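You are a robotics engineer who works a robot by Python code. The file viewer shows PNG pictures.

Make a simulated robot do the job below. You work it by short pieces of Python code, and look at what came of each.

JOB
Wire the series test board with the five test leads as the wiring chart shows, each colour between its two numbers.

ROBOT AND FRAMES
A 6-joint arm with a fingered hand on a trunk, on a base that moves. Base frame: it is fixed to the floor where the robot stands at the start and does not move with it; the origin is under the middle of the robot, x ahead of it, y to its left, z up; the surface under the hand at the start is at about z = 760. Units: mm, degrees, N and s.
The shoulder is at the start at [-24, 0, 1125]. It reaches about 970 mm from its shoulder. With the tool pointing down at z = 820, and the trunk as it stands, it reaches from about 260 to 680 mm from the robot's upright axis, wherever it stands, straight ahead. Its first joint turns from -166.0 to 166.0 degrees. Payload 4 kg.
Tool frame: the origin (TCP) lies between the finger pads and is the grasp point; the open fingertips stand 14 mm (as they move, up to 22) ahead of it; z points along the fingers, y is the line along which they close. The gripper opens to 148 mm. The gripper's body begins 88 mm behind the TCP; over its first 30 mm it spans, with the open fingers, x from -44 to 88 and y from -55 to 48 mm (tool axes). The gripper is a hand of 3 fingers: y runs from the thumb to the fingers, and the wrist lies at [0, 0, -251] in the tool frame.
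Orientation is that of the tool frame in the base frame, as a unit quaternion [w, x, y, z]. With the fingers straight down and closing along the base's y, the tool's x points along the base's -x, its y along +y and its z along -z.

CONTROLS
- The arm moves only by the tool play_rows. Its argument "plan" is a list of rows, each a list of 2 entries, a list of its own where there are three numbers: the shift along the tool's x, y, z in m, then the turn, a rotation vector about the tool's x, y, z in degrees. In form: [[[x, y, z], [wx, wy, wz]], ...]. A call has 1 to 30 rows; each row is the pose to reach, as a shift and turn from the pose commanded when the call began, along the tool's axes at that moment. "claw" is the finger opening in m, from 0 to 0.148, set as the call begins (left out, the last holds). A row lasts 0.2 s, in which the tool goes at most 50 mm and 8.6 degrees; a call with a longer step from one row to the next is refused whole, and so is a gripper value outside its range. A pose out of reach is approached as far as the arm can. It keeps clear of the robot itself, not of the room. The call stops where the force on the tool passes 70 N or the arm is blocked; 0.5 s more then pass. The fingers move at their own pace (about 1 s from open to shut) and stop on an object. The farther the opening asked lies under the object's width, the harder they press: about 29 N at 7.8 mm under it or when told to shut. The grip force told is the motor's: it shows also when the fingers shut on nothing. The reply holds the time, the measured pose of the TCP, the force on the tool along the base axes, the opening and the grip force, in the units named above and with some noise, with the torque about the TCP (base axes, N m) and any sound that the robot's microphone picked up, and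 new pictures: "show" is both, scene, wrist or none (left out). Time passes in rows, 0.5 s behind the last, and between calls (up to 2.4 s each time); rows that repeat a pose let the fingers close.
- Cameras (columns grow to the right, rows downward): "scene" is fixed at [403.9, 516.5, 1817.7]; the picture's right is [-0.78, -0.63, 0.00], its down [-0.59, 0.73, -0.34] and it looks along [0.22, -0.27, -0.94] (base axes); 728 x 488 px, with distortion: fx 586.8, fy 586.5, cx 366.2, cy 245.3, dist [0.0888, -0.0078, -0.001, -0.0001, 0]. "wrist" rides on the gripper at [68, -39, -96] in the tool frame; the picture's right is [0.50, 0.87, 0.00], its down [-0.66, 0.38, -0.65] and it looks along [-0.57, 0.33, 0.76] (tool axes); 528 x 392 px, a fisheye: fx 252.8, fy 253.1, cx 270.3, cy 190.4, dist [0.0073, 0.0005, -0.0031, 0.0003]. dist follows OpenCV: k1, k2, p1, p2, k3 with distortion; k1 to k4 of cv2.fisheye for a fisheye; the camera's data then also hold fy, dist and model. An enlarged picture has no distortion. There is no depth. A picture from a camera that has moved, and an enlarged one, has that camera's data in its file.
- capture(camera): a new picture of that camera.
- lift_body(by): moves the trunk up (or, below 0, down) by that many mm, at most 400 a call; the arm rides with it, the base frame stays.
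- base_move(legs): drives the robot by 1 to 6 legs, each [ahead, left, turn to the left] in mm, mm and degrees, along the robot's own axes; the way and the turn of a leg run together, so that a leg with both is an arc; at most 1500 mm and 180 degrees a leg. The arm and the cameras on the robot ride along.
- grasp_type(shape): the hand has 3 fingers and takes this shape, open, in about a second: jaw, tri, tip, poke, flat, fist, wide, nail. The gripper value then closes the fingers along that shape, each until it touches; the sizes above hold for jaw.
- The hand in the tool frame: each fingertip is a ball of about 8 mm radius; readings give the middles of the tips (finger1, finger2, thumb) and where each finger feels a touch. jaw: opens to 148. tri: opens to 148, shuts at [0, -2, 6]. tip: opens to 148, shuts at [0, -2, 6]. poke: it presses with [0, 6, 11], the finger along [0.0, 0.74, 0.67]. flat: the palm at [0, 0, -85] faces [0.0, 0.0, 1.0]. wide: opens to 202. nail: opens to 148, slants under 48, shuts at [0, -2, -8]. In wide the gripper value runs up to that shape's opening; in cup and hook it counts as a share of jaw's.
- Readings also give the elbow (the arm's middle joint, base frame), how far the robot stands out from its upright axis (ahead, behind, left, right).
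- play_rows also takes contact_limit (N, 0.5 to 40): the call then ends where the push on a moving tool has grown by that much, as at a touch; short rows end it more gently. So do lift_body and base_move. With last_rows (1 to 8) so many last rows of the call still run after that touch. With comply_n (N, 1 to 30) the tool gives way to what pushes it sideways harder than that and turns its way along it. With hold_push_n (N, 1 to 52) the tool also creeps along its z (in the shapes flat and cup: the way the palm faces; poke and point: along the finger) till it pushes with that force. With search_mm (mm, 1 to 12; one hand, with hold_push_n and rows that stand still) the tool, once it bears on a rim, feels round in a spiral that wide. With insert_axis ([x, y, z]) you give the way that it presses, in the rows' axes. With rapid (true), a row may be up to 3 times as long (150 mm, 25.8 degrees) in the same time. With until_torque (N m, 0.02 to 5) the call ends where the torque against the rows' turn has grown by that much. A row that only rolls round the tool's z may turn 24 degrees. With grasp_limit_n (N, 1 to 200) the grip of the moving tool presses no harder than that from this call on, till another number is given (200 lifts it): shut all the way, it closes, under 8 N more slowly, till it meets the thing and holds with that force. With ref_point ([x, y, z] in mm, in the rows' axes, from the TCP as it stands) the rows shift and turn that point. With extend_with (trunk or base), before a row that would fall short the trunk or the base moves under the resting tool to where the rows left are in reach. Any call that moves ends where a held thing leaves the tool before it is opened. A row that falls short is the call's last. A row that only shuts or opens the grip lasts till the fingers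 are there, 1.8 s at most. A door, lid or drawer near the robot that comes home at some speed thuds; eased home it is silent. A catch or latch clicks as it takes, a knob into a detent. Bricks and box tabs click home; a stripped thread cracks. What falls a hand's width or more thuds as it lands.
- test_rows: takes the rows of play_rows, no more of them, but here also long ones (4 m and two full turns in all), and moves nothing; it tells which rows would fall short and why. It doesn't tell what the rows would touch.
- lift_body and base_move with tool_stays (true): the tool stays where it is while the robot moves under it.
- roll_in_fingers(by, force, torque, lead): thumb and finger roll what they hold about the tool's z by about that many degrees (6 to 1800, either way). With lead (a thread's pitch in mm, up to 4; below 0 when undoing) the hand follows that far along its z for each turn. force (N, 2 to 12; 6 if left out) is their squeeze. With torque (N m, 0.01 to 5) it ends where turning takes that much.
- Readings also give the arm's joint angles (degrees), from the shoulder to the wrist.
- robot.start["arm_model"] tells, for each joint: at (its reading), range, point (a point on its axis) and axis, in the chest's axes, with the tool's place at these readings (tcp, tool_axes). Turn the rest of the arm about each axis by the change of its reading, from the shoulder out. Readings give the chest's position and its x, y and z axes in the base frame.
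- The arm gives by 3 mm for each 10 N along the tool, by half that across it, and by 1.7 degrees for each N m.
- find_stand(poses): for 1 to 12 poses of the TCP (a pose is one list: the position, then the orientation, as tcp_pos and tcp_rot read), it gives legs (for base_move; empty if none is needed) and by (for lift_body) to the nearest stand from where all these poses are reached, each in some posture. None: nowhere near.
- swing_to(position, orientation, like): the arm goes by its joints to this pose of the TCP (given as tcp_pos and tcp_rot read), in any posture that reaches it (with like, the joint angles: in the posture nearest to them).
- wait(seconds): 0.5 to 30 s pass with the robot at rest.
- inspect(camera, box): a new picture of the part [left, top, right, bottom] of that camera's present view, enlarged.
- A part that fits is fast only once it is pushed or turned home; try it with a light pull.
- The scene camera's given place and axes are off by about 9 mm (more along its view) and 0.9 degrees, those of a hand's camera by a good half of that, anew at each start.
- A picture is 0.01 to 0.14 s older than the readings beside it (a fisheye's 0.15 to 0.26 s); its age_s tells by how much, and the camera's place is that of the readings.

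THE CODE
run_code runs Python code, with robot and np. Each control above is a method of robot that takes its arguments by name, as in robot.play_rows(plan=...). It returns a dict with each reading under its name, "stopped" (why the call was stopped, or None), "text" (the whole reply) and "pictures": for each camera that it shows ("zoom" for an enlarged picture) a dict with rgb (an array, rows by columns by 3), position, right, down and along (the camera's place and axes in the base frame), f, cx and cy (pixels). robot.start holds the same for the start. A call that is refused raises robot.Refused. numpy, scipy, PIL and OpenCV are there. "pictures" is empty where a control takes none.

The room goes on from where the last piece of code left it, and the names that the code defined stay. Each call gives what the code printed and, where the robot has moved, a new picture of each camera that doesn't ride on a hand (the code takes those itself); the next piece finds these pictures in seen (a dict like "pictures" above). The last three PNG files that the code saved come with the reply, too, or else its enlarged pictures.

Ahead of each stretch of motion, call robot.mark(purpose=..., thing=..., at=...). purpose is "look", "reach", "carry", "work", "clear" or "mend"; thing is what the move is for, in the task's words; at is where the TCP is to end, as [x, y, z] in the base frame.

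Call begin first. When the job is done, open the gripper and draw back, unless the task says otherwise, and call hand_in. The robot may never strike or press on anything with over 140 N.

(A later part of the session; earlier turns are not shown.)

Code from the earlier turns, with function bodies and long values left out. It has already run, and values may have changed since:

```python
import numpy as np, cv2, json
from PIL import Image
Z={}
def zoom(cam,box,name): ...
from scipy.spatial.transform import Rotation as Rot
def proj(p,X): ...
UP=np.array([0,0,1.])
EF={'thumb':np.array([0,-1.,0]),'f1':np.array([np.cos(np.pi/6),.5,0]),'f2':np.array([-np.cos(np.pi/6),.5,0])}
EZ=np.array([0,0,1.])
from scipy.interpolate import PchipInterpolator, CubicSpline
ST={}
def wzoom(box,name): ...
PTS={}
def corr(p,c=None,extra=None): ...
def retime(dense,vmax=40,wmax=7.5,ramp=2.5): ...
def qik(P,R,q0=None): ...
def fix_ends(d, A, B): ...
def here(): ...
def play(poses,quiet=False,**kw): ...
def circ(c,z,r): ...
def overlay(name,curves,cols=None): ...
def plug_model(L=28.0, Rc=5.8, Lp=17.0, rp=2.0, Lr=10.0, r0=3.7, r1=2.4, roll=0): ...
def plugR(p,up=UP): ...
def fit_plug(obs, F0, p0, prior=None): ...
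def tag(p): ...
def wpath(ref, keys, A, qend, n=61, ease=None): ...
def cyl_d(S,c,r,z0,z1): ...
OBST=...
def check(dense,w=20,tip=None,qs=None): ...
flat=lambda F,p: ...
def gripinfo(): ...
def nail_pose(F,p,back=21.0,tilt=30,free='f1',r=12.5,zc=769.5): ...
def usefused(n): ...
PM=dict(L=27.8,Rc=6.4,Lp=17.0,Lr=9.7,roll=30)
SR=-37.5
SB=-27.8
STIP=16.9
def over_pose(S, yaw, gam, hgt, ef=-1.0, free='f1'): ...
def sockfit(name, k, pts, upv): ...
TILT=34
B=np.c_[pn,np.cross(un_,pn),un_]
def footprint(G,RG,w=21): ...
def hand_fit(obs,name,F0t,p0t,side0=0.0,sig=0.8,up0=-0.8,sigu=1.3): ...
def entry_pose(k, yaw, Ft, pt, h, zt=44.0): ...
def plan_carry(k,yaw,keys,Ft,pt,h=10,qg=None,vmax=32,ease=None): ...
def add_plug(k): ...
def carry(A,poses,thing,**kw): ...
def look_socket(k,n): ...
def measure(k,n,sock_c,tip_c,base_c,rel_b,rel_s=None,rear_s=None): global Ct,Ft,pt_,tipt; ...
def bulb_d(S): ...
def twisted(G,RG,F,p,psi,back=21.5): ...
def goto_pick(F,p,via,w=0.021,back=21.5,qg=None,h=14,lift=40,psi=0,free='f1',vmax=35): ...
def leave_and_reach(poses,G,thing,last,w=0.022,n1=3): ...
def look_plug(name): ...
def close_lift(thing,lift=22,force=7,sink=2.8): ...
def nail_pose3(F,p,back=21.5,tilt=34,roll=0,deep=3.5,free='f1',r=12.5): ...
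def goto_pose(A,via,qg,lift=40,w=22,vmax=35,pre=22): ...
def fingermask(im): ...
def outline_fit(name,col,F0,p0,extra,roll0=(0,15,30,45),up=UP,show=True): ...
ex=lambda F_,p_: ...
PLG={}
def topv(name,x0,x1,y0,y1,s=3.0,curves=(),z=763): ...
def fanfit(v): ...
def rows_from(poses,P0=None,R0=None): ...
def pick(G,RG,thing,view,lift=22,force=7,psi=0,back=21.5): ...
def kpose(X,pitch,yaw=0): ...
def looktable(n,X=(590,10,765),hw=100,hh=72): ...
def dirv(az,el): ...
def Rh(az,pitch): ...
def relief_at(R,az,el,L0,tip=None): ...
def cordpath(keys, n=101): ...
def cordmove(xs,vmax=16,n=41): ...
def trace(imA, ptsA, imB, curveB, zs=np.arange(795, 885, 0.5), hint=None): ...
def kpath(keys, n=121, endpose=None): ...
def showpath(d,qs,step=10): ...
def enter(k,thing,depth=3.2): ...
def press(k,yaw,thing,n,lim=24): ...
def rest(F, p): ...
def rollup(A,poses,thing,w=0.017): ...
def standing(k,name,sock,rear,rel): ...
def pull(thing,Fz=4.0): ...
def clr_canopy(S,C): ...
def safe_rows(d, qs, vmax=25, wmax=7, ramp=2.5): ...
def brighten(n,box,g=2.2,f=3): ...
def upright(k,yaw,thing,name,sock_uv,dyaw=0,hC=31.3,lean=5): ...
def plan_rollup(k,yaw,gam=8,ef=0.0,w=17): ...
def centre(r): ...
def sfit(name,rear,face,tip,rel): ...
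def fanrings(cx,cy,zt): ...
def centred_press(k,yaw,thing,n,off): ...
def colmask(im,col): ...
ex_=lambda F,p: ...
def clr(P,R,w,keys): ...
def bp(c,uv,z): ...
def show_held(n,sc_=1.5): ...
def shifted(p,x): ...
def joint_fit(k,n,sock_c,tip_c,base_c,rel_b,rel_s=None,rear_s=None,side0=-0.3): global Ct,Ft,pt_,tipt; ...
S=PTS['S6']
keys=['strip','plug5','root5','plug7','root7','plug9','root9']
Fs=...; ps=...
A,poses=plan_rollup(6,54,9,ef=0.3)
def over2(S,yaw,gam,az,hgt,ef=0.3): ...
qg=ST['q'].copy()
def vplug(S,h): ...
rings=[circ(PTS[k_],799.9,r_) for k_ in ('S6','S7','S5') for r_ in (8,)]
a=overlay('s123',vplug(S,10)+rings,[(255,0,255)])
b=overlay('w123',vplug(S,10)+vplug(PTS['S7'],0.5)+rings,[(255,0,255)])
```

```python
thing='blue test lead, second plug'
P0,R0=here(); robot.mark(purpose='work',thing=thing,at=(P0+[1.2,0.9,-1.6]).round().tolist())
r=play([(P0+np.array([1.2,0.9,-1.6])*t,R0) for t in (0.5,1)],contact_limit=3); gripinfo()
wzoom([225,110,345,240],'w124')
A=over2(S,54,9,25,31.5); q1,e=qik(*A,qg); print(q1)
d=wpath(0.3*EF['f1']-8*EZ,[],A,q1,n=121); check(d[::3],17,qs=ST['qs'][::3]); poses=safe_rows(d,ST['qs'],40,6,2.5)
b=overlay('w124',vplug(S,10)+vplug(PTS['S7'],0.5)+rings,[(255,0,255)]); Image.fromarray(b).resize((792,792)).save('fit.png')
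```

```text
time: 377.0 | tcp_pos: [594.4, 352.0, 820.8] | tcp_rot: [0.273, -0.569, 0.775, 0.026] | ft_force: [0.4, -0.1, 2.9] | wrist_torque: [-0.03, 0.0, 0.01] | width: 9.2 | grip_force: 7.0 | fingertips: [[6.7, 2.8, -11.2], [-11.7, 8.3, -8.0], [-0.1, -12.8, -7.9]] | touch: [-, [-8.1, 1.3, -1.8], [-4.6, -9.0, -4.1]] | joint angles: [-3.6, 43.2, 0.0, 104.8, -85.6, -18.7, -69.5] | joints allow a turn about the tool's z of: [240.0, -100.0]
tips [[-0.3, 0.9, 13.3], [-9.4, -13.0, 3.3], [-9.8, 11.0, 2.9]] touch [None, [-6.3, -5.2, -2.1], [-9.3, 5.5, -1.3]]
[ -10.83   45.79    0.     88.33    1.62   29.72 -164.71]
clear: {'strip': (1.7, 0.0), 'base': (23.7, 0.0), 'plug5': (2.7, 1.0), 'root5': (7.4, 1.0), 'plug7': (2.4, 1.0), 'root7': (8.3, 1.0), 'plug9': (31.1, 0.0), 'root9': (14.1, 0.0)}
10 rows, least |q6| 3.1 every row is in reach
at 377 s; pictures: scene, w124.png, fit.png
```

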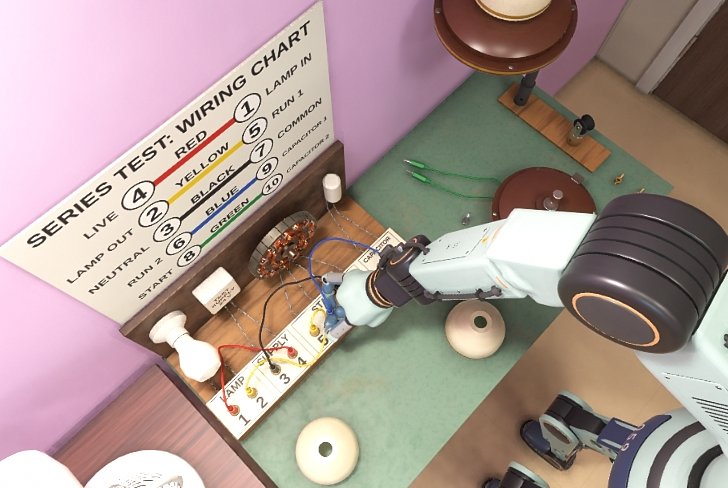

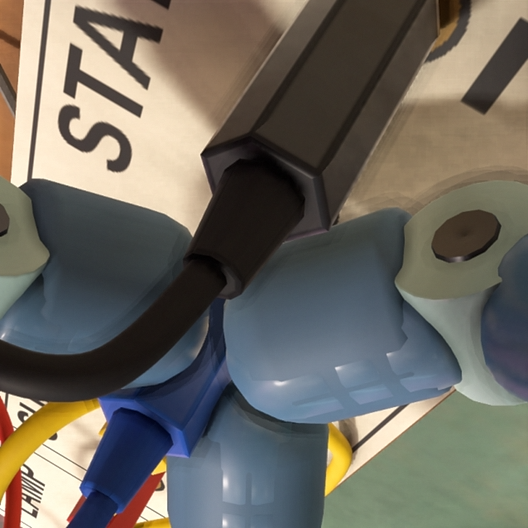

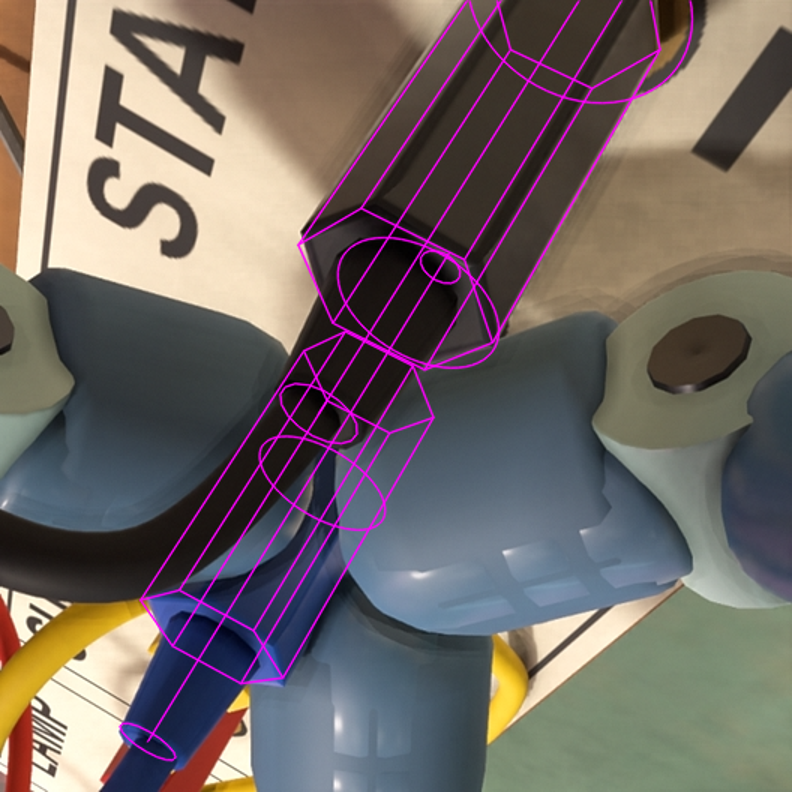

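```python
rollup(A,poses,thing)
wzoom([225,110,345,240],'w125'); print(proj(corr(Z['w125']),S),ST['q'])
b=overlay('w125',vplug(S,9.5)+vplug(PTS['S7'],0.5)+rings,[(255,0,255)]); Image.fromarray(b).resize((792,792)).save('fit.png')
```

```text
rolled [-0.73  0.52 -1.69] None [-0.6, -0.7, 0.4] [[15.0, 8.0, -7.7], [-14.7, 8.0, -7.7], [-0.3, -15.9, -7.5]] None
[[261.95 201.68]] [ -10.9   46.     0.    88.4    1.9   29.4 -165. ]
at 380 s; pictures: scene, w125.png, fit.png
```

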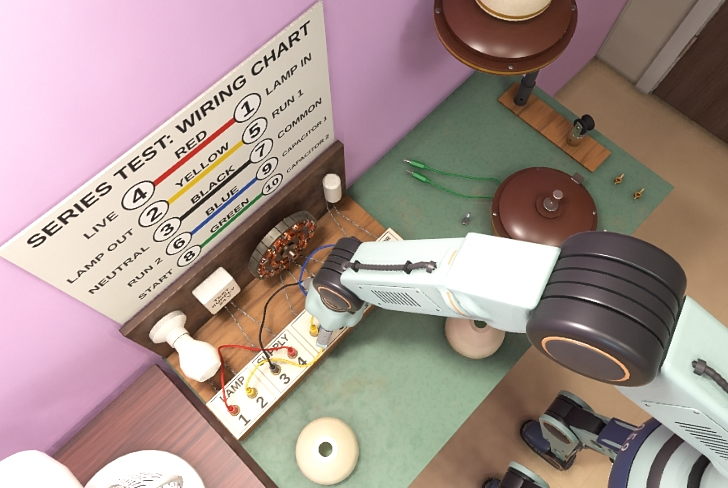

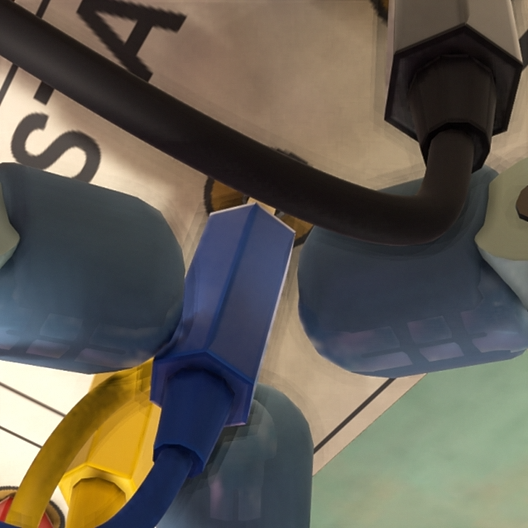

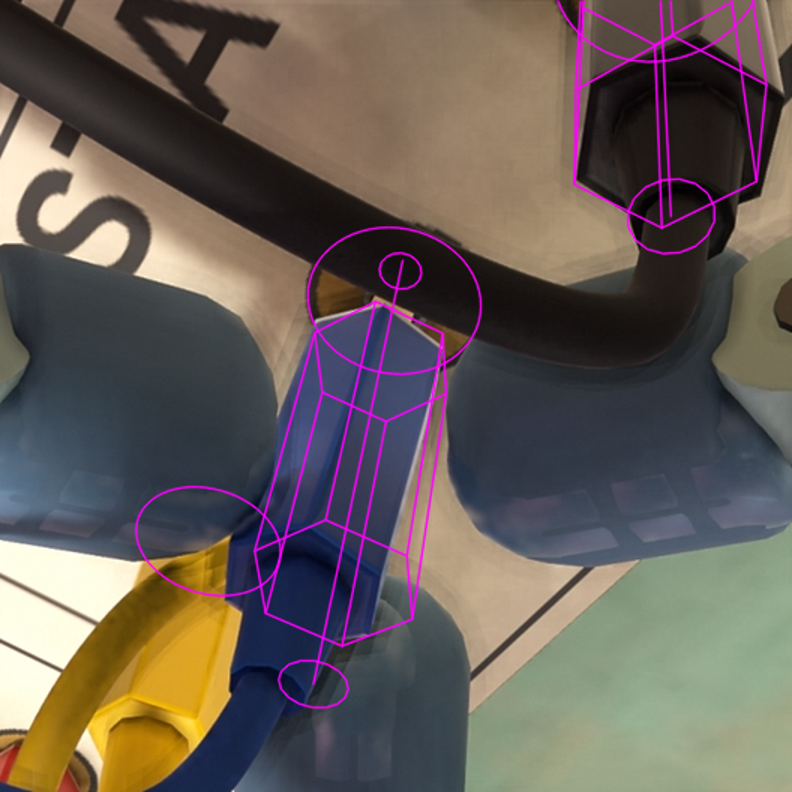

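```python
off=standing(6,'w125',(261,199),(201,391),(180,459)); usefused('w125r')
print({k_:round(float((ST['R'].T@off)@e),1) for k_,e in EF.items()}, clr(ST['P'],ST['R'],17,keys), clr(ST['P']+off,ST['R'],17,keys))
```

```text
reg [-0.26  0.2   0.18  0.    0.   -0.  ] [0.03 0.09]
res [-0.1  0.3  0.1 -0.2  0.   0.1 -0. ] sd [0.31 0.36 0.79] [1.35 0.61]
face h 9.5 lean [2.3 3. ] off-centre tool [ 0.1 -3. ] world [ 2.9 -0.4  0.4] along f1 -1.4
{'thumb': 3.0, 'f1': -1.4, 'f2': -1.6} [17.0, 3.6, 8.6, 4.8, 10.9, 68.4, 68.9] [17.4, 1.1, 6.0, 2.1, 8.2, 67.2, 69.8]
at 380 s; pictures: none, as the robot has not moved
```

```python
r=centred_press(6,30,thing,126,off*0.5)
```

```text
grip 6.8 [-0.9, -1.3, 0.2] centre [ 0.2  0.5 11.1]
to upright [ 2.12 -2.03  0.  ]
grip 17.9 [-1.7, 0.1, 0.0] [[10.0, 5.8, -7.7], [-10.0, 5.1, -7.8], [-0.3, -10.6, -7.5]]
time: 384.7 | tcp_pos: [597.5, 354.3, 809.7] | tcp_rot: [0.077, -0.668, 0.74, -0.022] | ft_force: [-3.8, 3.9, 21.5] | wrist_torque: [0.01, 0.16, 0.02] | width: 7.8 | grip_force: 25.7 | fingertips: [[9.2, 6.4, -8.9], [-10.5, 6.2, -9.1], [-0.3, -10.6, -8.7]] | touch: [[5.1, 2.7, -3.5], [-4.4, 4.1, -3.0], [-0.2, -6.1, -9.0]] | joint angles: [-10.6, 47.4, 0.0, 87.9, 2.2, 28.4, -165.6] | joints allow a turn about the tool's z of: [330.0, 0.0] | heard: snap
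went [ -1.4   0.6 -12.2] above panel 9.854133391699634
at 385 s; pictures: scene, w126.png
```

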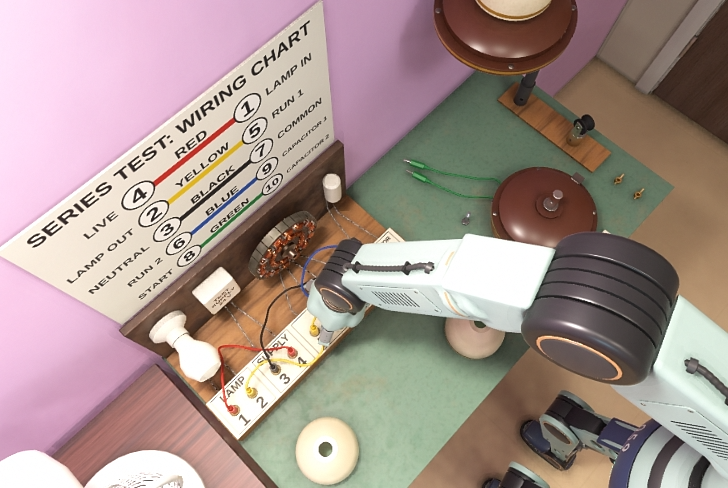

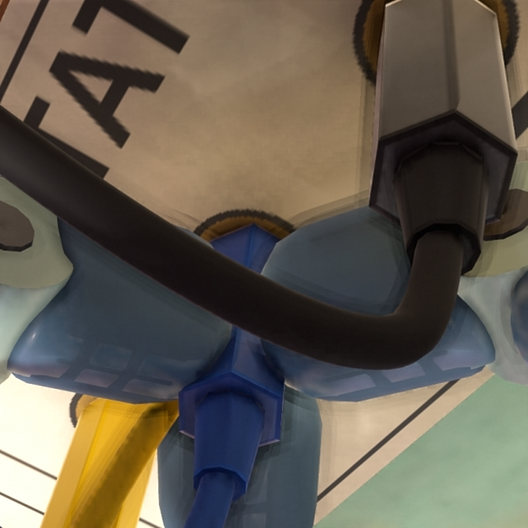

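```python
pull(thing,3.5); add_plug(6); OBST['root6']=lambda S:cyl_d(S,PTS['S6'],2.0,838,856)
zoom('scene',[390,145,450,195],'s127'); zoom('scene',[380,120,540,240],'s127w')
print(PLG['g1'],PLG['g2'])
```

```text
pull 17.0 [-0.5, 2.8, -3.8] moved [0.7 0.  3.9] 26.0 ['mean force: [-1.12, 2.53, -4.11]']
(array([677.35,   9.91, 765.49]), array([ 0.95,  0.32, -0.  ])) (array([657.56,  26.96, 765.5 ]), array([ 0.99,  0.16, -0.  ]))
at 386 s; pictures: scene, s127.png, s127w.png
```

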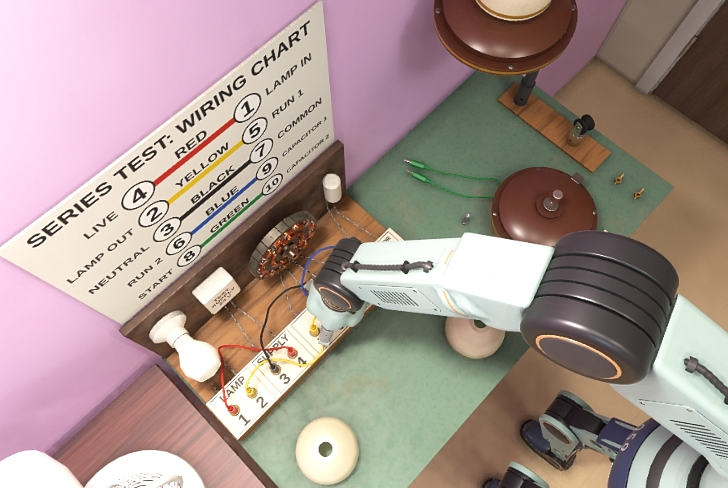

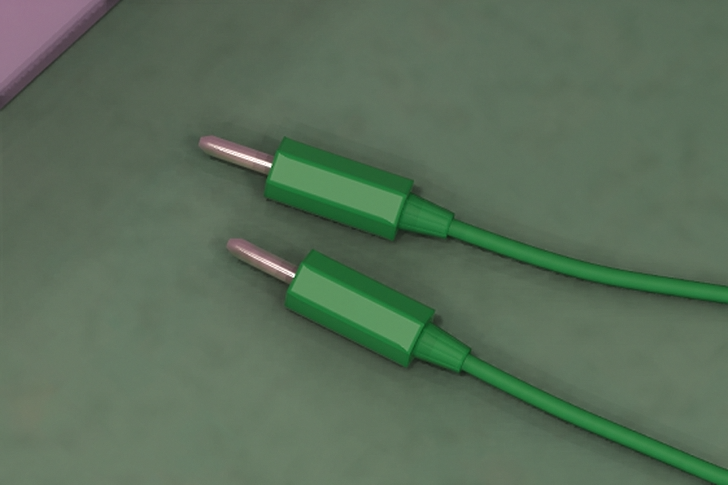

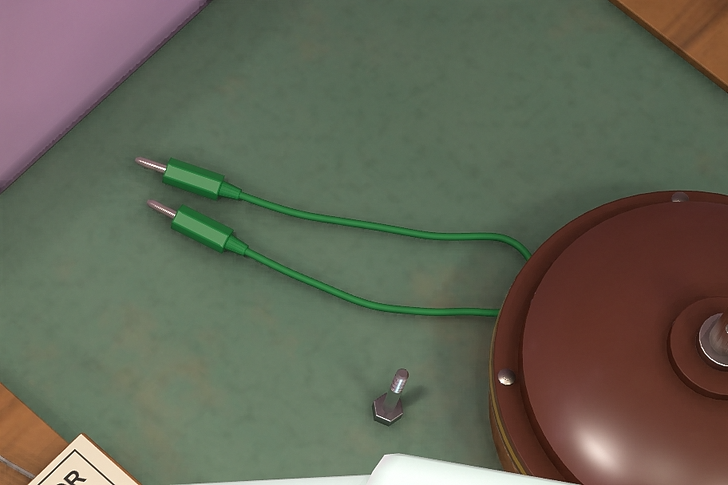

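```python
g1=sfit('s127',(404,210),(275,167),(199,143),(451,225)); g2=sfit('s127',(421,339),(298,279),(227,243),(466,360))
PLG['g1']=g1; PLG['g2']=g2
for g in (g1,g2): print(g[0],np.degrees(np.arctan2(g[1][1],g[1][0])))
F,p=g2; lf=np.cross(UP,p)
G,RG=nail_pose(F,p,back=23,tilt=TILT)
cur=[(c_,(0,255,255)) for c_ in footprint(G,RG)]+[(c_,(255,255,0)) for c_ in footprint(G+lf*24,RG)]
for g in (g1,g2): cur+=[(g[0]+c@plugR(g[1]).T,(255,0,255)) for c in plug_model(**PM)]
Image.fromarray(topv('s127w',480,720,-90,120,4.0,cur)).save('top.png')
qg=ST['q'].copy(); qg[4:]=[0,10,-110]
for gs in ([0,10,-110],[60,-20,-150],[-60,20,-50],[-90,-20,-20],[90,20,-160]):
    qg[4:]=gs; print(qik(G,RG,qg))
```

```text
res [-0.5 -0.3  0.4  0.  -0.3 -0.   0.3  0.3 -0.  -0. ] sd [0.3 0.4 0.5] [0.82 0.57]
res [-0.5 -0.   0.4 -0.  -0.5 -0.   0.6  0.  -0.   0. ] sd [0.29 0.39 0.5 ] [0.79 0.57]
[677.08  10.04 765.49] 17.938073980782065
[658.07  27.43 765.5 ] 9.276361115323834
(array([  24.06,   56.51,    0.  ,   87.92,  273.73,  -20.56, -240.77]), np.float64(2.7311928675392514e-13))
(array([ 24.07,  56.51,   0.  ,  87.94,  93.75,  20.57, -60.81]), np.float64(5.013563684133975e-13))
(array([  24.06,   56.51,    0.  ,   87.92,  273.73,  -20.56, -240.77]), np.float64(4.971636168349017e-13))
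(array([ 24.07,  56.51,   0.  ,  87.94,  93.75,  20.57, -60.81]), np.float64(2.126163355587715e-13))
(array([  24.06,   56.51,    0.  ,   87.92,  273.73,  -20.56, -240.77]), np.float64(4.586439928642317e-13))
at 386 s; pictures: top.png
```

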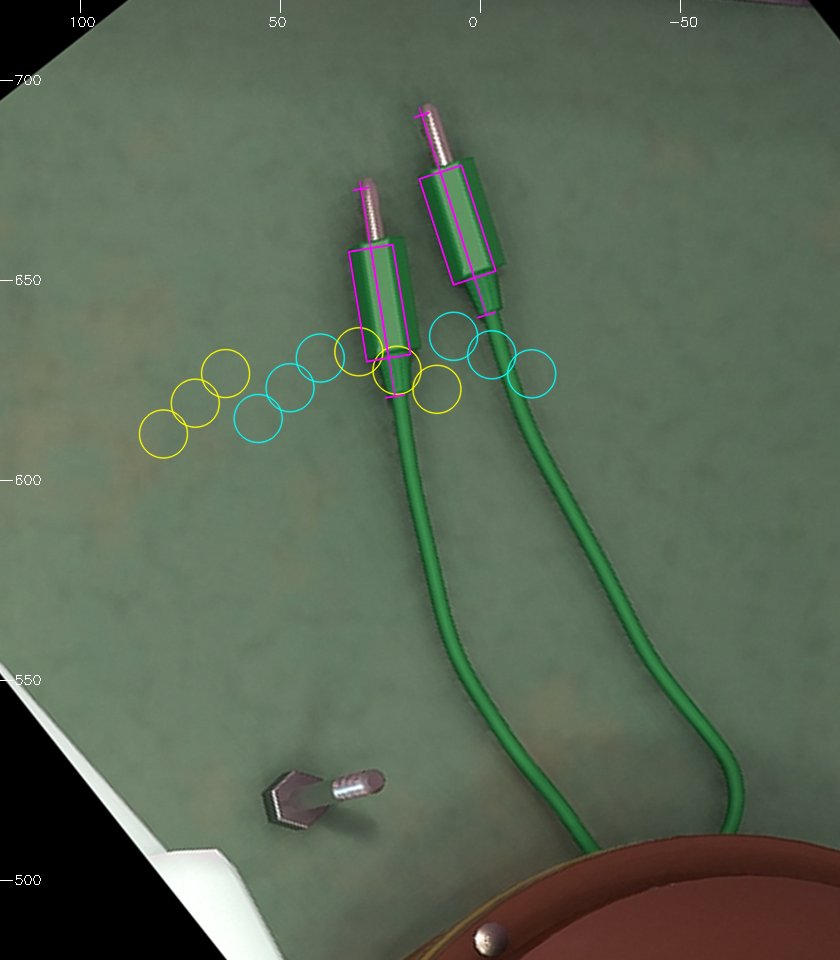

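```python
qg[4:]=[94,20,-61]
G,RG,poses=goto_pick(F,p,[(0.32,[555,338,935]),(0.52,[540,215,945]),(0.70,[598,75,880])],back=23,qg=qg,lift=62,h=17)
for P_,R_ in poses: print(P_.round(0),R_[:,2].round(2))
```

```text
goal joints [ 24.17  54.35   0.    89.04  90.82  20.59 -57.76] 0.0
clear: {'table': (14.4, 1.0), 'fan': (9.5, 0.76), 'plug5': (29.9, 0.0), 'root5': (17.8, 0.0), 'plug7': (25.5, 0.0), 'root7': (13.1, 0.0), 'plug6': (25.1, 0.0), 'root6': (13.6, 0.0)}
clear: {'table': (-2.6, 0.0)}
35 every row is in reach
[598. 354. 820.] [ 0.14  0.07 -0.99]
[598. 354. 841.] [ 0.16  0.07 -0.98]
[597. 354. 873.] [ 0.19  0.08 -0.98]
[586. 352. 899.] [ 0.2   0.1  -0.97]
[574. 349. 912.] [ 0.21  0.12 -0.97]
[564. 345. 921.] [ 0.21  0.14 -0.97]
[557. 340. 927.] [ 0.21  0.16 -0.96]
[554. 333. 929.] [ 0.21  0.18 -0.96]
[551. 324. 931.] [ 0.22  0.19 -0.96]
[549. 313. 933.] [ 0.22  0.2  -0.95]
[548. 301. 934.] [ 0.23  0.21 -0.95]
[546. 289. 935.] [ 0.24  0.21 -0.95]
[545. 277. 936.] [ 0.25  0.22 -0.94]
[544. 264. 936.] [ 0.27  0.22 -0.94]
[543. 252. 937.] [ 0.28  0.23 -0.93]
[543. 240. 937.] [ 0.29  0.23 -0.93]
[543. 229. 938.] [ 0.31  0.23 -0.92]
[543. 218. 938.] [ 0.33  0.23 -0.92]
[544. 206. 937.] [ 0.34  0.23 -0.91]
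[546. 194. 935.] [ 0.36  0.22 -0.91]
[550. 181. 931.] [ 0.37  0.22 -0.9 ]
[554. 167. 926.] [ 0.39  0.21 -0.9 ]
[560. 153. 920.] [ 0.41  0.2  -0.89]
[567. 139. 913.] [ 0.42  0.2  -0.89]
[574. 124. 905.] [ 0.44  0.19 -0.88]
[582. 110. 897.] [ 0.46  0.17 -0.87]
[590.  96. 888.] [ 0.47  0.16 -0.87]
[597.  84. 879.] [ 0.49  0.15 -0.86]
[605.  72. 870.] [ 0.5   0.14 -0.85]
[613.  61. 858.] [ 0.52  0.13 -0.85]
[624.  48. 844.] [ 0.53  0.12 -0.84]
[636.  35. 826.] [ 0.55  0.1  -0.83]
[645.  25. 805.] [ 0.56  0.09 -0.83]
[645.  25. 789.] [ 0.55  0.09 -0.83]
[645.  25. 783.] [ 0.55  0.09 -0.83]
at 386 s; pictures: scene
```

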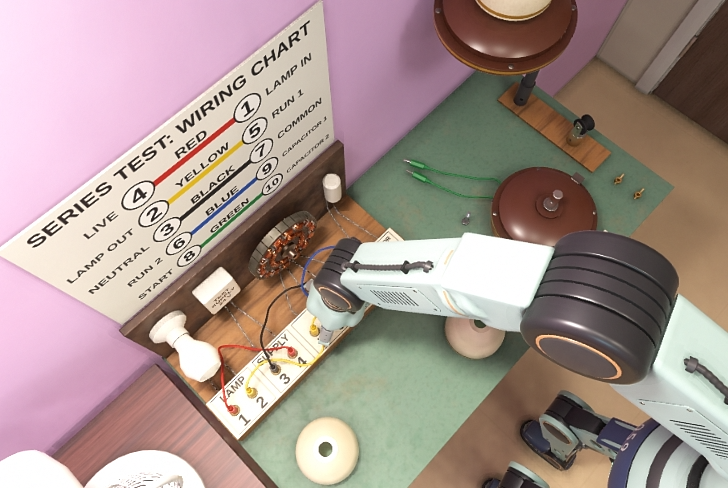

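```python
G,RG=nail_pose(F,p,back=23,tilt=TILT); A=(G+[0,0,17],RG); q1,e=qik(*A,qg)
P0,R0=here(); ref=-8*EZ; X0=P0+R0@ref
up=[(P0+[0,0,z],R0) for z in (0,6,22,44,60)]
stsave={k_:(v.copy() if hasattr(v,'copy') else v) for k_,v in ST.items()}
ST['P']=up[-1][0]; ST['q']=qik(*up[-1])[0]
d=wpath(ref,[(0.14,[560,342,912]),(0.45,[530,215,912]),(0.70,[575,90,852]),(0.88,A[0]+RG@ref+[-8,6,26])],A,q1,n=101,ease=PchipInterpolator([0,0.12,0.88,1],[0,0.08,0.97,1]))
check(d,21,qs=ST['qs']); poses=retime(d,vmax=35,wmax=8.3,ramp=2); print(len(poses))
ST.update(stsave); check(up,20)
```

```text
clear: {'table': (14.4, 1.0), 'fan': (17.1, 0.84), 'root5': (22.8, 0.0), 'plug7': (32.7, 0.0), 'root7': (18.4, 0.0), 'plug6': (32.1, 0.0), 'root6': (18.4, 0.0)}
30
clear: {'strip': (7.9, 0.0), 'base': (29.9, 0.0), 'plug5': (3.3, 0.0), 'root5': (7.8, 0.5), 'plug7': (1.4, 0.0), 'root7': (5.9, 0.5), 'plug6': (1.8, 0.0), 'root6': (6.3, 0.5)}
at 386 s; pictures: none, as the robot has not moved
```

```python
robot.mark(purpose='clear',thing='blue test lead',at=up[-1][0].round().tolist())
r=play(up,claw=0.018,grasp_limit_n=200)
d=fix_ends(d,here(),A); poses=retime(d,vmax=35,wmax=8.35,ramp=2); t=robot.test_rows(plan=rows_from(poses[:30]))['text'].split('\n')[0]; print(len(poses),t)
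if 'every row' in t and not r['stopped']:
    robot.mark(purpose='reach',thing='green test lead, first plug',at=G.round().tolist())
    r=play(poses,claw=0.021); look_plug('w128')
```

```text
time: 388.7 | tcp_pos: [597.3, 352.4, 878.3] | tcp_rot: [0.075, -0.668, 0.74, -0.021] | ft_force: [-0.6, -1.0, -0.5] | wrist_torque: [0.01, -0.01, 0.0] | width: 19.1 | grip_force: 0.0 | fingertips: [[14.8, 9.1, -8.4], [-14.7, 8.7, -8.4], [-0.8, -17.3, -8.3]] | joint angles: [-10.7, 39.9, 0.0, 89.2, 1.6, 34.8, -164.9] | joints allow a turn about the tool's z of: [330.0, 0.0]
29 every row is in reach
time: 395.0 | tcp_pos: [645.1, 25.9, 783.2] | tcp_rot: [0.053, 0.901, 0.32, 0.289] | ft_force: [0.0, 0.5, 0.0] | wrist_torque: [-0.01, -0.03, -0.03] | width: 20.5 | grip_force: 0.1 | fingertips: [[15.1, 10.6, -7.5], [-15.6, 8.3, -7.9], [-0.3, -18.3, -8.1]] | joint angles: [23.9, 54.2, 0.0, 89.2, 91.8, 20.4, -58.4] | joints allow a turn about the tool's z of: [230.0, -110.0]
hand off goal [-0.31  0.87 17.47]
at 395 s; pictures: scene, w128.png, w128f.png, fit.png
```

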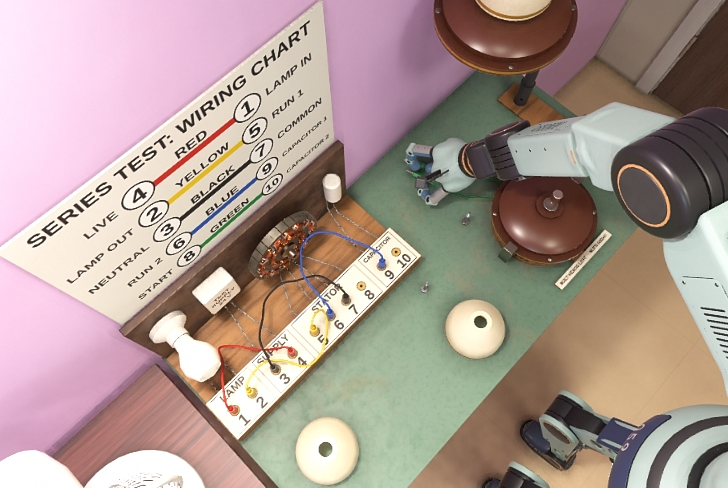

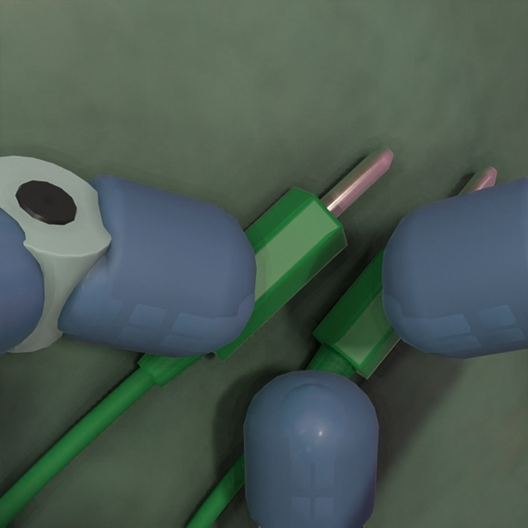

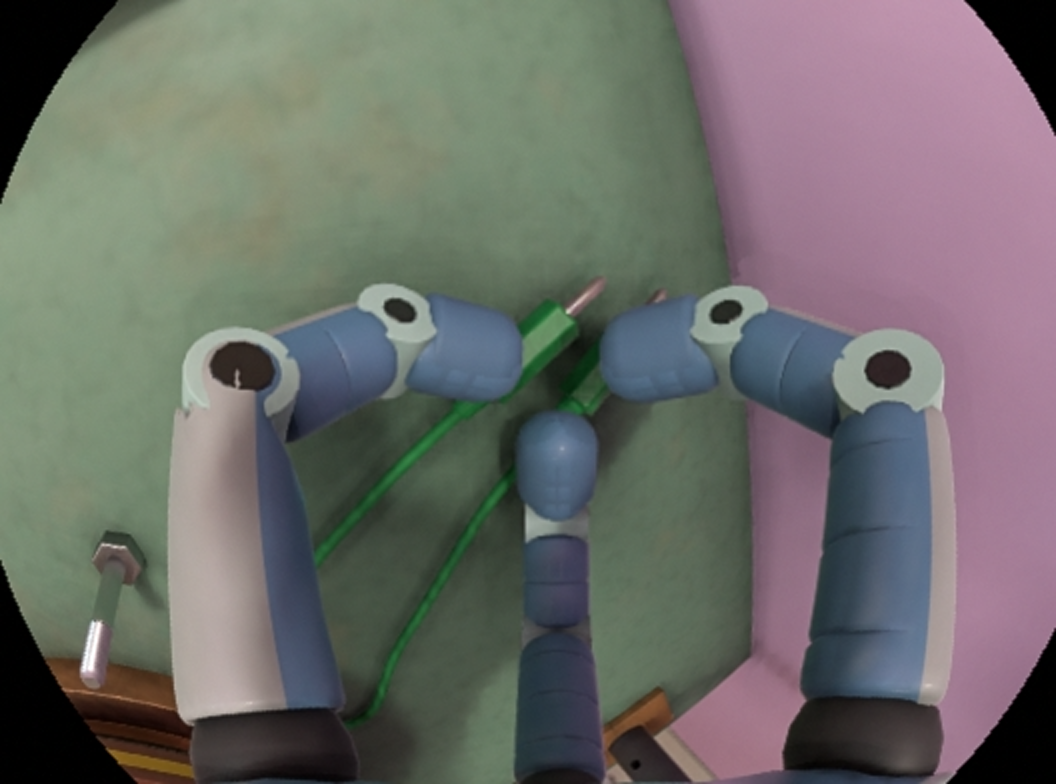

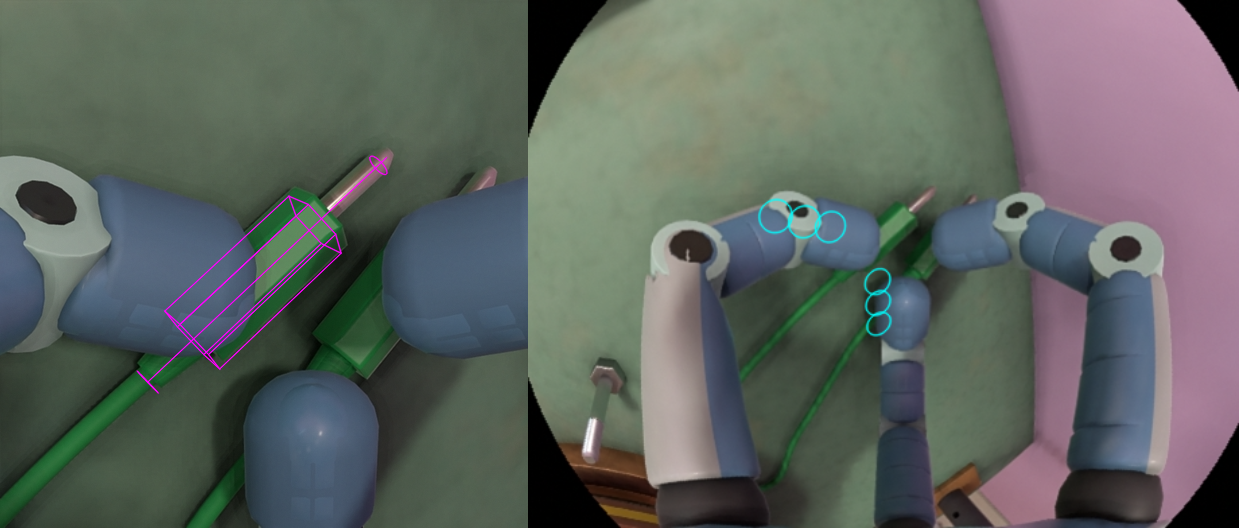

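```python
usefused('w128')
F,p=fit_plug([('w128',STIP,(391,153)),('w128',SR,(149,371)),('w128',None,(331,204))],F,p,flat); print(F,np.degrees(np.arctan2(p[1],p[0])))
lf=np.cross(UP,p); G,RG=nail_pose(F,p,back=22,tilt=TILT)
thing='green test lead, first plug'
poses=[(G+[0,0,13.5],RG),(G+[0,0,10.6]+lf*0.5,RG),(G+[0,0,9.6]+lf*2.5,RG)]+[(G+[0,0,9.6]+lf*s_,RG) for s_ in (6,10,14.5,19,23,25.5,26.5)]
robot.mark(purpose='work',thing=thing,at=poses[-1][0].round().tolist())
r=play(poses,contact_limit=3); gripinfo()
G0=G.copy(); G=G+lf*23; F=F+lf*23
look_plug('w129')
```

```text
res [-0.3 -0.6 -0.3 -0.1 -0.6  0.1  0.1] sd [0.33 0.34 0.46] [0.73 0.57]
[659.24  28.18 765.45] 8.172484200641955
time: 397.2 | tcp_pos: [645.4, 53.1, 777.6] | tcp_rot: [0.058, 0.904, 0.314, 0.285] | ft_force: [0.7, -0.2, 0.1] | wrist_torque: [0.03, 0.01, -0.02] | width: 20.5 | grip_force: 0.0 | fingertips: [[15.1, 10.6, -7.5], [-15.6, 8.3, -7.9], [-0.3, -18.3, -8.1]] | joint angles: [21.1, 53.9, 0.0, 91.6, 100.4, 18.1, -64.5] | joints allow a turn about the tool's z of: [240.0, -110.0]
tips [[11.0, -1.6, 16.5], [-12.2, -15.0, 1.3], [-12.3, 15.7, 1.5]] touch []
hand off goal [ 0.24  3.2  10.29]
at 397 s; pictures: scene, w129.png, w129f.png, fit.png
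```

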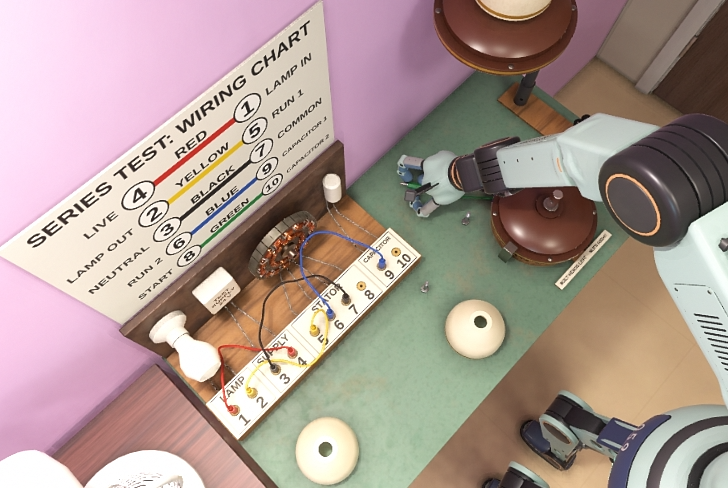

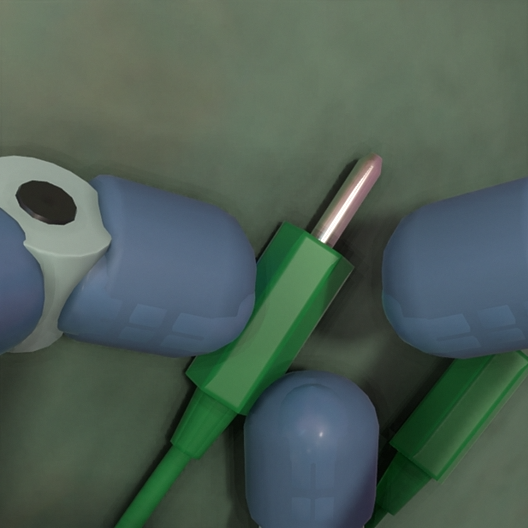

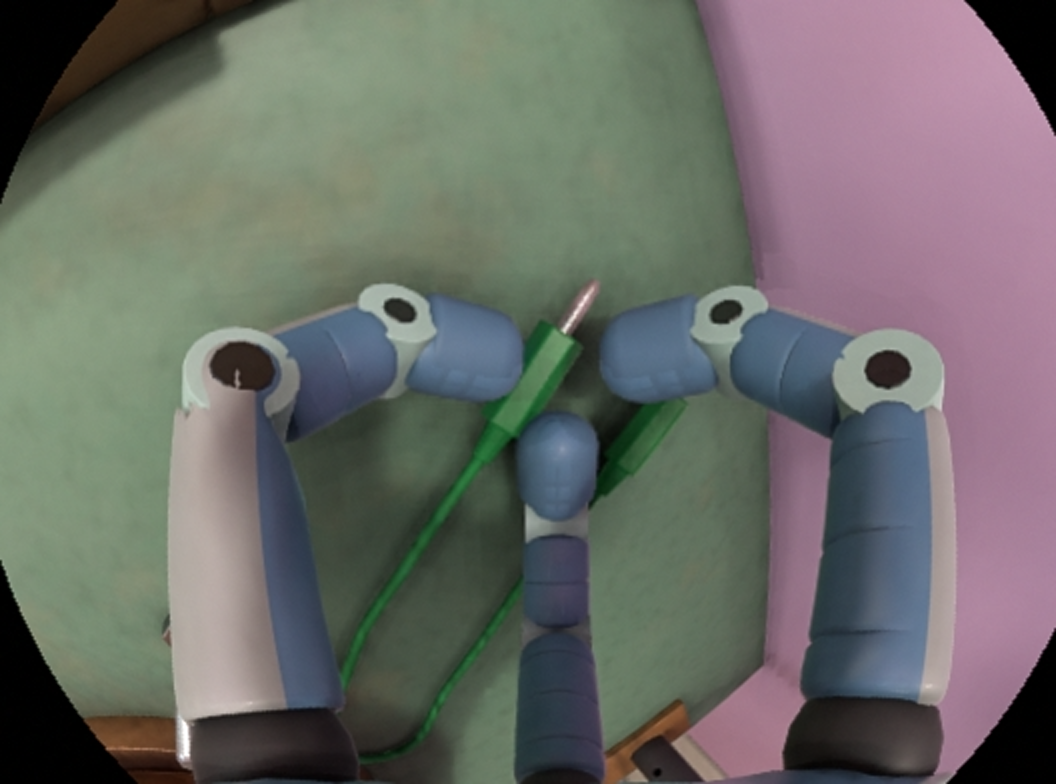

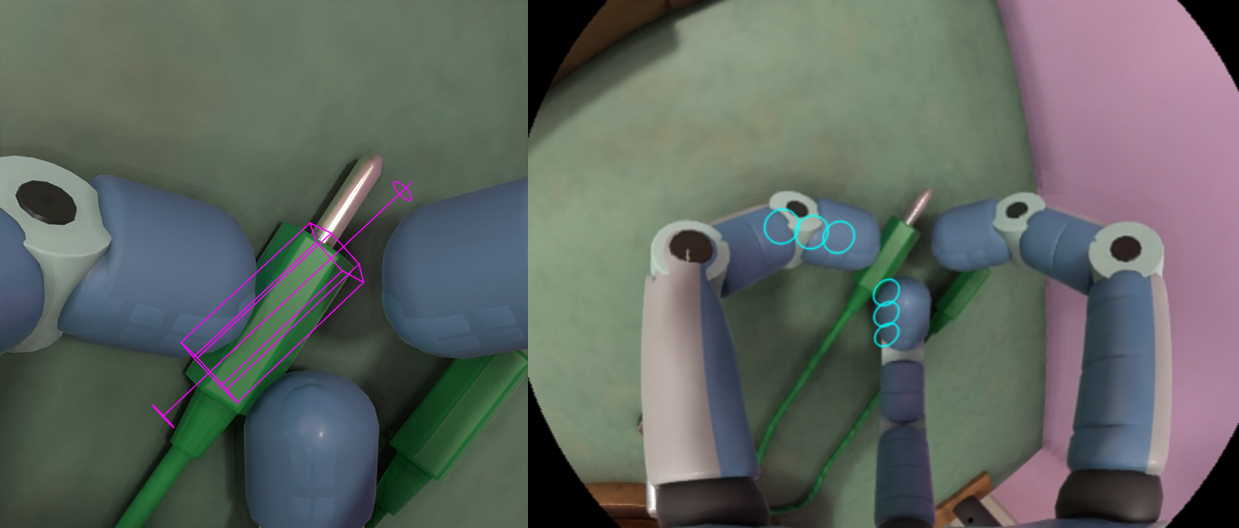

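```python
F,p=fit_plug([('w129',STIP,(376,158)),('w129',SR,(185,450)),('w129',SB,(216,393)),('w129',None,(325,237))],F,dirv(22,0),flat); print(F,np.degrees(np.arctan2(p[1],p[0])))
F1,p1=fit_plug([('w129',SB,(411,465)),('w129',SR,(375,512))],*PLG['g1'],flat); print(F1,p1)
G,RG=nail_pose(F,p,back=22,tilt=TILT); print(G,Z['w129']['P']); check([(G,RG)],21,qs=[qik(G,RG)[0]])
cur=[(c_,(0,255,255)) for c_ in footprint(G,RG)]
for g in ((F,p),PLG['g1']): cur+=[(g[0]+c@plugR(g[1]).T,(255,0,255)) for c in plug_model(**PM)]
Image.fromarray(np.hstack([topv('s127w',580,720,-40,110,5.0,cur),topv('w129f',580,720,-40,110,5.0,cur,z=765)])).save('top.png')
```

```text
res [ 0.1  0.4 -0.4 -1.2  0.8  1.2  0.5 -0.3  0.3] sd [0.26 0.36 0.45] [0.71 0.57]
[653.06  53.76 765.61] 23.99105950944503
res [-1.   1.3  0.9 -1.3  0.   0.1] sd [1.06 3.02 0.5 ] [5.49 0.57]
[677.37  11.16 765.57] [ 0.95  0.32 -0.  ]
[641.78  48.74 766.35] [643.99  52.4  776.65]
Traceback (most recent call last):
  File "code259", line 4, in <module>
    G,RG=nail_pose(F,p,back=22,tilt=TILT); print(G,Z['w129']['P']); check([(G,RG)],21,qs=[qik(G,RG)[0]])
                                                                    ~~~~~^^^^^^^^^^^^^^^^^^^^^^^^^^^^^^^
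  File "code30", line 40, in check
    if k not in best or v<best[k][0]: best[k]=(v,i/(len(dense)-1))
                                                 ~^^~~~~~~~~~~~~~
ZeroDivisionError: division by zero
at 397 s; pictures: none, as the robot has not moved
```

```python
check([(G,RG)]*2,21,qs=[qik(G,RG)[0]]*2); print(qik(G,RG))
cur=[(c_,(0,255,255)) for c_ in footprint(G,RG)]
for g in ((F,p),PLG['g1']): cur+=[(g[0]+c@plugR(g[1]).T,(255,0,255)) for c in plug_model(**PM)]
Image.fromarray(np.hstack([topv('s127w',580,720,-40,110,5.0,cur),topv('w129f',580,720,-40,110,5.0,cur,z=765)])).save('top.png')
```

```text
clear: {'table': (-2.6, 0.0), 'fan': (23.0, 0.0), 'boltB': (34.3, 0.0)}
(array([ 24.58,  57.5 ,   0.  ,  85.21,  79.35,  28.08, -59.54]), np.float64(2.527728917310694e-13))
at 397 s; pictures: top.png
```

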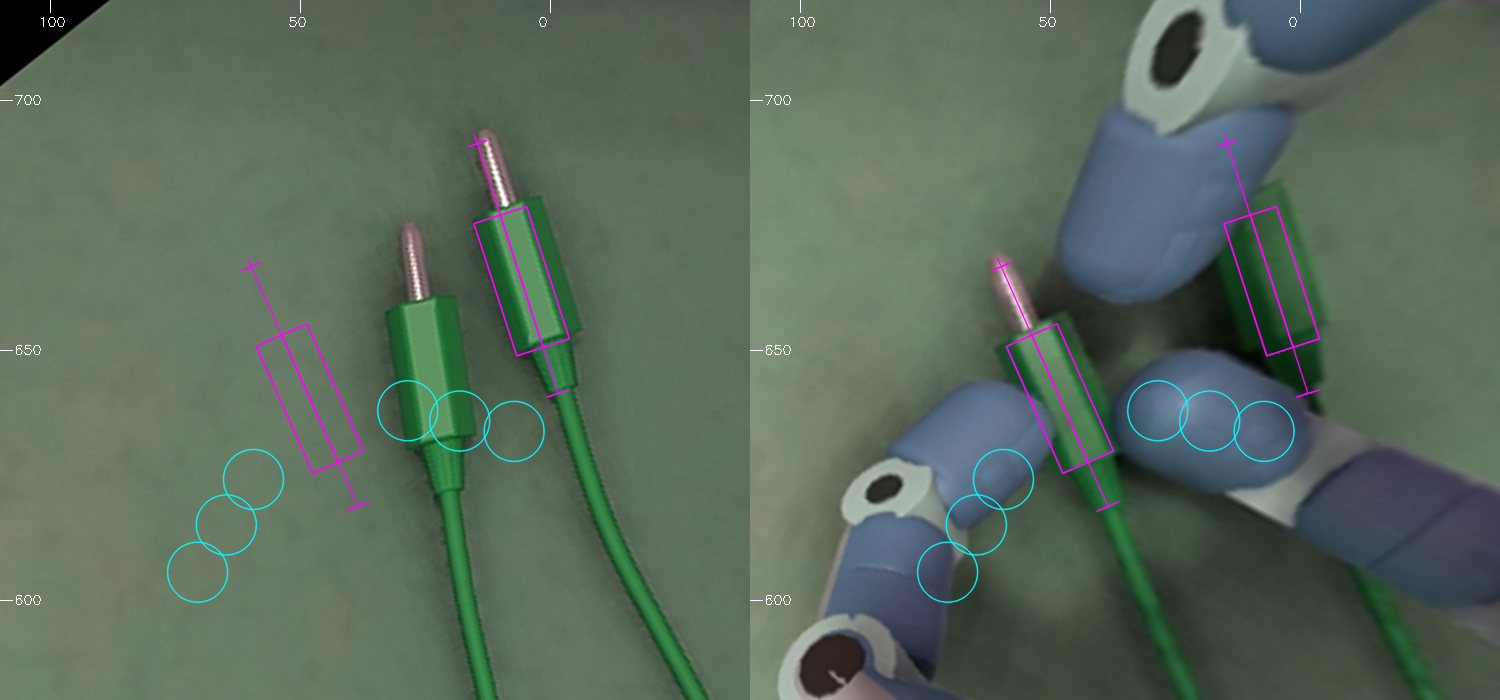

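```python
pp=dirv(21,0); Fp=F-p*22+pp*22
G,RG=nail_pose(Fp,pp,back=22,tilt=TILT)
ok=pick(G,RG,thing,'w129'); wzoom([225,110,345,240],'w130')
```

```text
touch [-0.38 -0.18  2.54] stopped in row 10: the force on the tool changed by as much as was asked; the commanded pose now lies on the row's line, as far along as the tool got [-0.6, 0.4, 0.2]
tips [[11.0, -1.6, 16.5], [-12.2, -15.0, 1.3], [-12.3, 15.7, 1.5]] touch [None, [-24.3, -33.7, -7.7], None]
closed [-0.08 -1.68  0.14] [0.6, 0.1, 1.7] 10.7 2.6
tips [[0.9, -0.2, 14.8], [-9.5, -12.1, 4.5], [-10.7, 10.4, 4.4]] touch [[0.5, -1.5, 6.2], [-6.6, -5.6, 0.0], [-7.8, 5.2, -1.6]]
grip [1.0, -0.9, 2.2] 11.6 7.4
tips [[0.9, -0.2, 14.8], [-9.2, -12.6, 4.4], [-10.7, 10.4, 4.4]] touch [[0.8, -0.4, 4.8], [-7.5, -5.3, -1.7], [-7.6, 4.9, -2.1]]
time: 402.7 | tcp_pos: [641.9, 47.4, 787.2] | tcp_rot: [0.022, 0.864, 0.41, 0.29] | ft_force: [-0.1, 0.6, 0.1] | wrist_torque: [-0.01, -0.08, 0.01] | width: 11.9 | grip_force: 7.2 | fingertips: [[8.2, 5.0, -11.1], [-11.0, 6.8, -8.4], [-0.4, -14.1, -8.7]] | touch: [[4.6, 1.9, -3.2], [-9.2, -0.3, -2.3], [-4.9, -8.9, -2.4]] | joint angles: [24.4, 54.4, 0.0, 87.7, 79.8, 26.6, -56.8] | joints allow a turn about the tool's z of: [230.0, -110.0]
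tips [[1.8, -0.2, 14.6], [-9.8, -11.4, 3.5], [-11.0, 12.0, 3.1]] touch [[2.3, 0.7, 5.4], [-8.0, -4.3, -2.6], [-8.5, 5.3, -2.9]]
at 403 s; pictures: scene, w130.png
```

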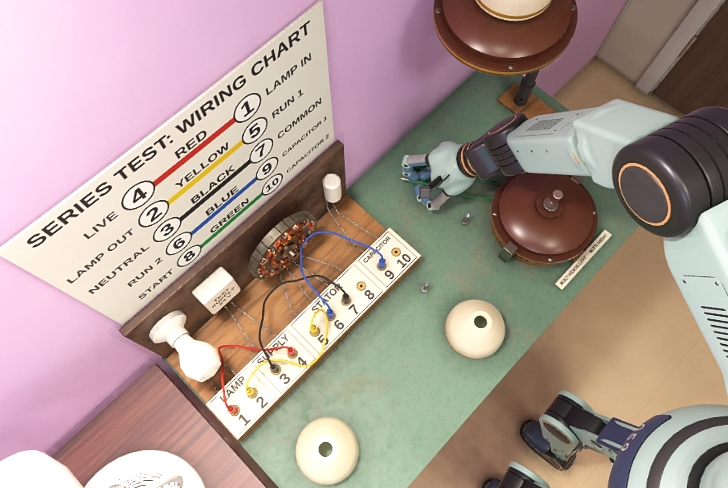

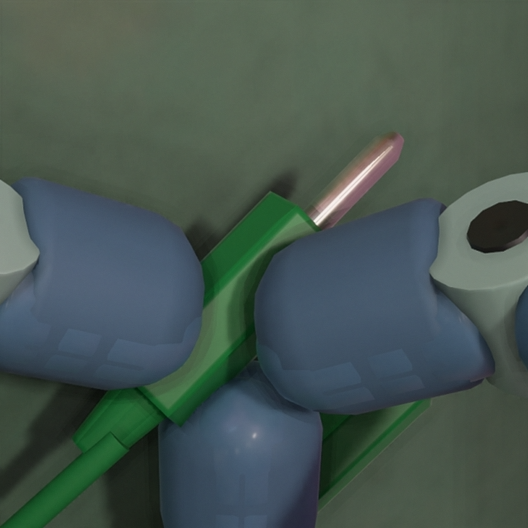

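```python
pn=B@np.array([1,0,0.]); n='w130'
Ft,pt_=hand_fit([(n,STIP,(397,139)),(n,SR,(93,456)),(n,None,(319,218))],n,B@[13,0,0],pn); tipt=Ft+pt_*17
S=PTS['S10']; keys=['strip','plug9','root9','boltA','capacitor','root7']
for yw in (10,0,-10,-20,-30,-40,-50,-60):
    A=entry_pose(10,yw,Ft,pt_,-3); o=[]
    for gs in ([40,-25,-60],[100,25,-100],[-40,-25,-100],[140,25,-150]):
        qg[4:]=gs; q_,e=qik(*A,qg); q_[4:]=(q_[4:]+180)%360-180; o.append(tuple(q_[4:].round(0)))
    A2=over_pose(S,yw,9,22,ef=0.3); qg[4:]=[0,25,-100]
    print(yw,clr(*A,9,keys),set(o),'press',clr(*A2,17,keys[1:4]),qik(*A2,qg)[0][4:].round(0))
```

```text
res [-0.4 -0.2 -0.1 -0.3 -0.4  0.   0.2 -0. ] sd [0.44 0.36 0.62] [1.49 2.1 ]
face [13.66  1.68 -0.13] dir [1.   0.07 0.02] angle to z 57.1
10 [2.5, 0.2, -8.1, 13.0, 103.4, 72.8] {(np.float64(154.0), np.float64(34.0), np.float64(73.0)), (np.float64(-26.0), np.float64(-34.0), np.float64(-107.0))} press [-8.5, -3.3, 32.2] [   7.   25. -141.]
0 [2.5, 1.9, -6.2, 8.2, 106.3, 70.8] {(np.float64(-8.0), np.float64(-34.0), np.float64(-112.0)), (np.float64(172.0), np.float64(34.0), np.float64(68.0))} press [-1.9, 3.1, 28.9] [   3.   24. -127.]
-10 [2.5, 4.9, -0.8, 7.7, 101.3, 71.0] {(np.float64(-170.0), np.float64(34.0), np.float64(62.0)), (np.float64(10.0), np.float64(-34.0), np.float64(-118.0))} press [4.2, 9.6, 27.6] [  -1.   24. -113.]
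-20 [2.5, 8.7, 4.7, 11.5, 96.6, 73.3] {(np.float64(29.0), np.float64(-34.0), np.float64(-124.0))} press [9.8, 15.9, 28.4] [ -5.  25. -98.]
-30 [2.5, 12.8, 10.7, 19.0, 92.6, 77.0] {(np.float64(47.0), np.float64(-34.0), np.float64(-130.0))} press [14.6, 21.4, 31.3] [ -9.  26. -85.]
-40 [2.5, 11.6, 16.7, 28.4, 85.7, 72.4] {(np.float64(65.0), np.float64(-36.0), np.float64(-138.0))} press [15.3, 25.4, 35.7] [-11.  28. -72.]
-50 [2.5, 6.8, 21.7, 38.3, 79.5, 60.6] {(np.float64(82.0), np.float64(-39.0), np.float64(-144.0))} press [10.9, 21.2, 41.0] [-13.  30. -60.]
-60 [2.5, 1.4, 18.7, 47.3, 74.2, 49.5] {(np.float64(97.0), np.float64(-43.0), np.float64(-150.0))} press [5.7, 15.6, 46.7] [-14.  32. -49.]
at 403 s; pictures: none, as the robot has not moved
```

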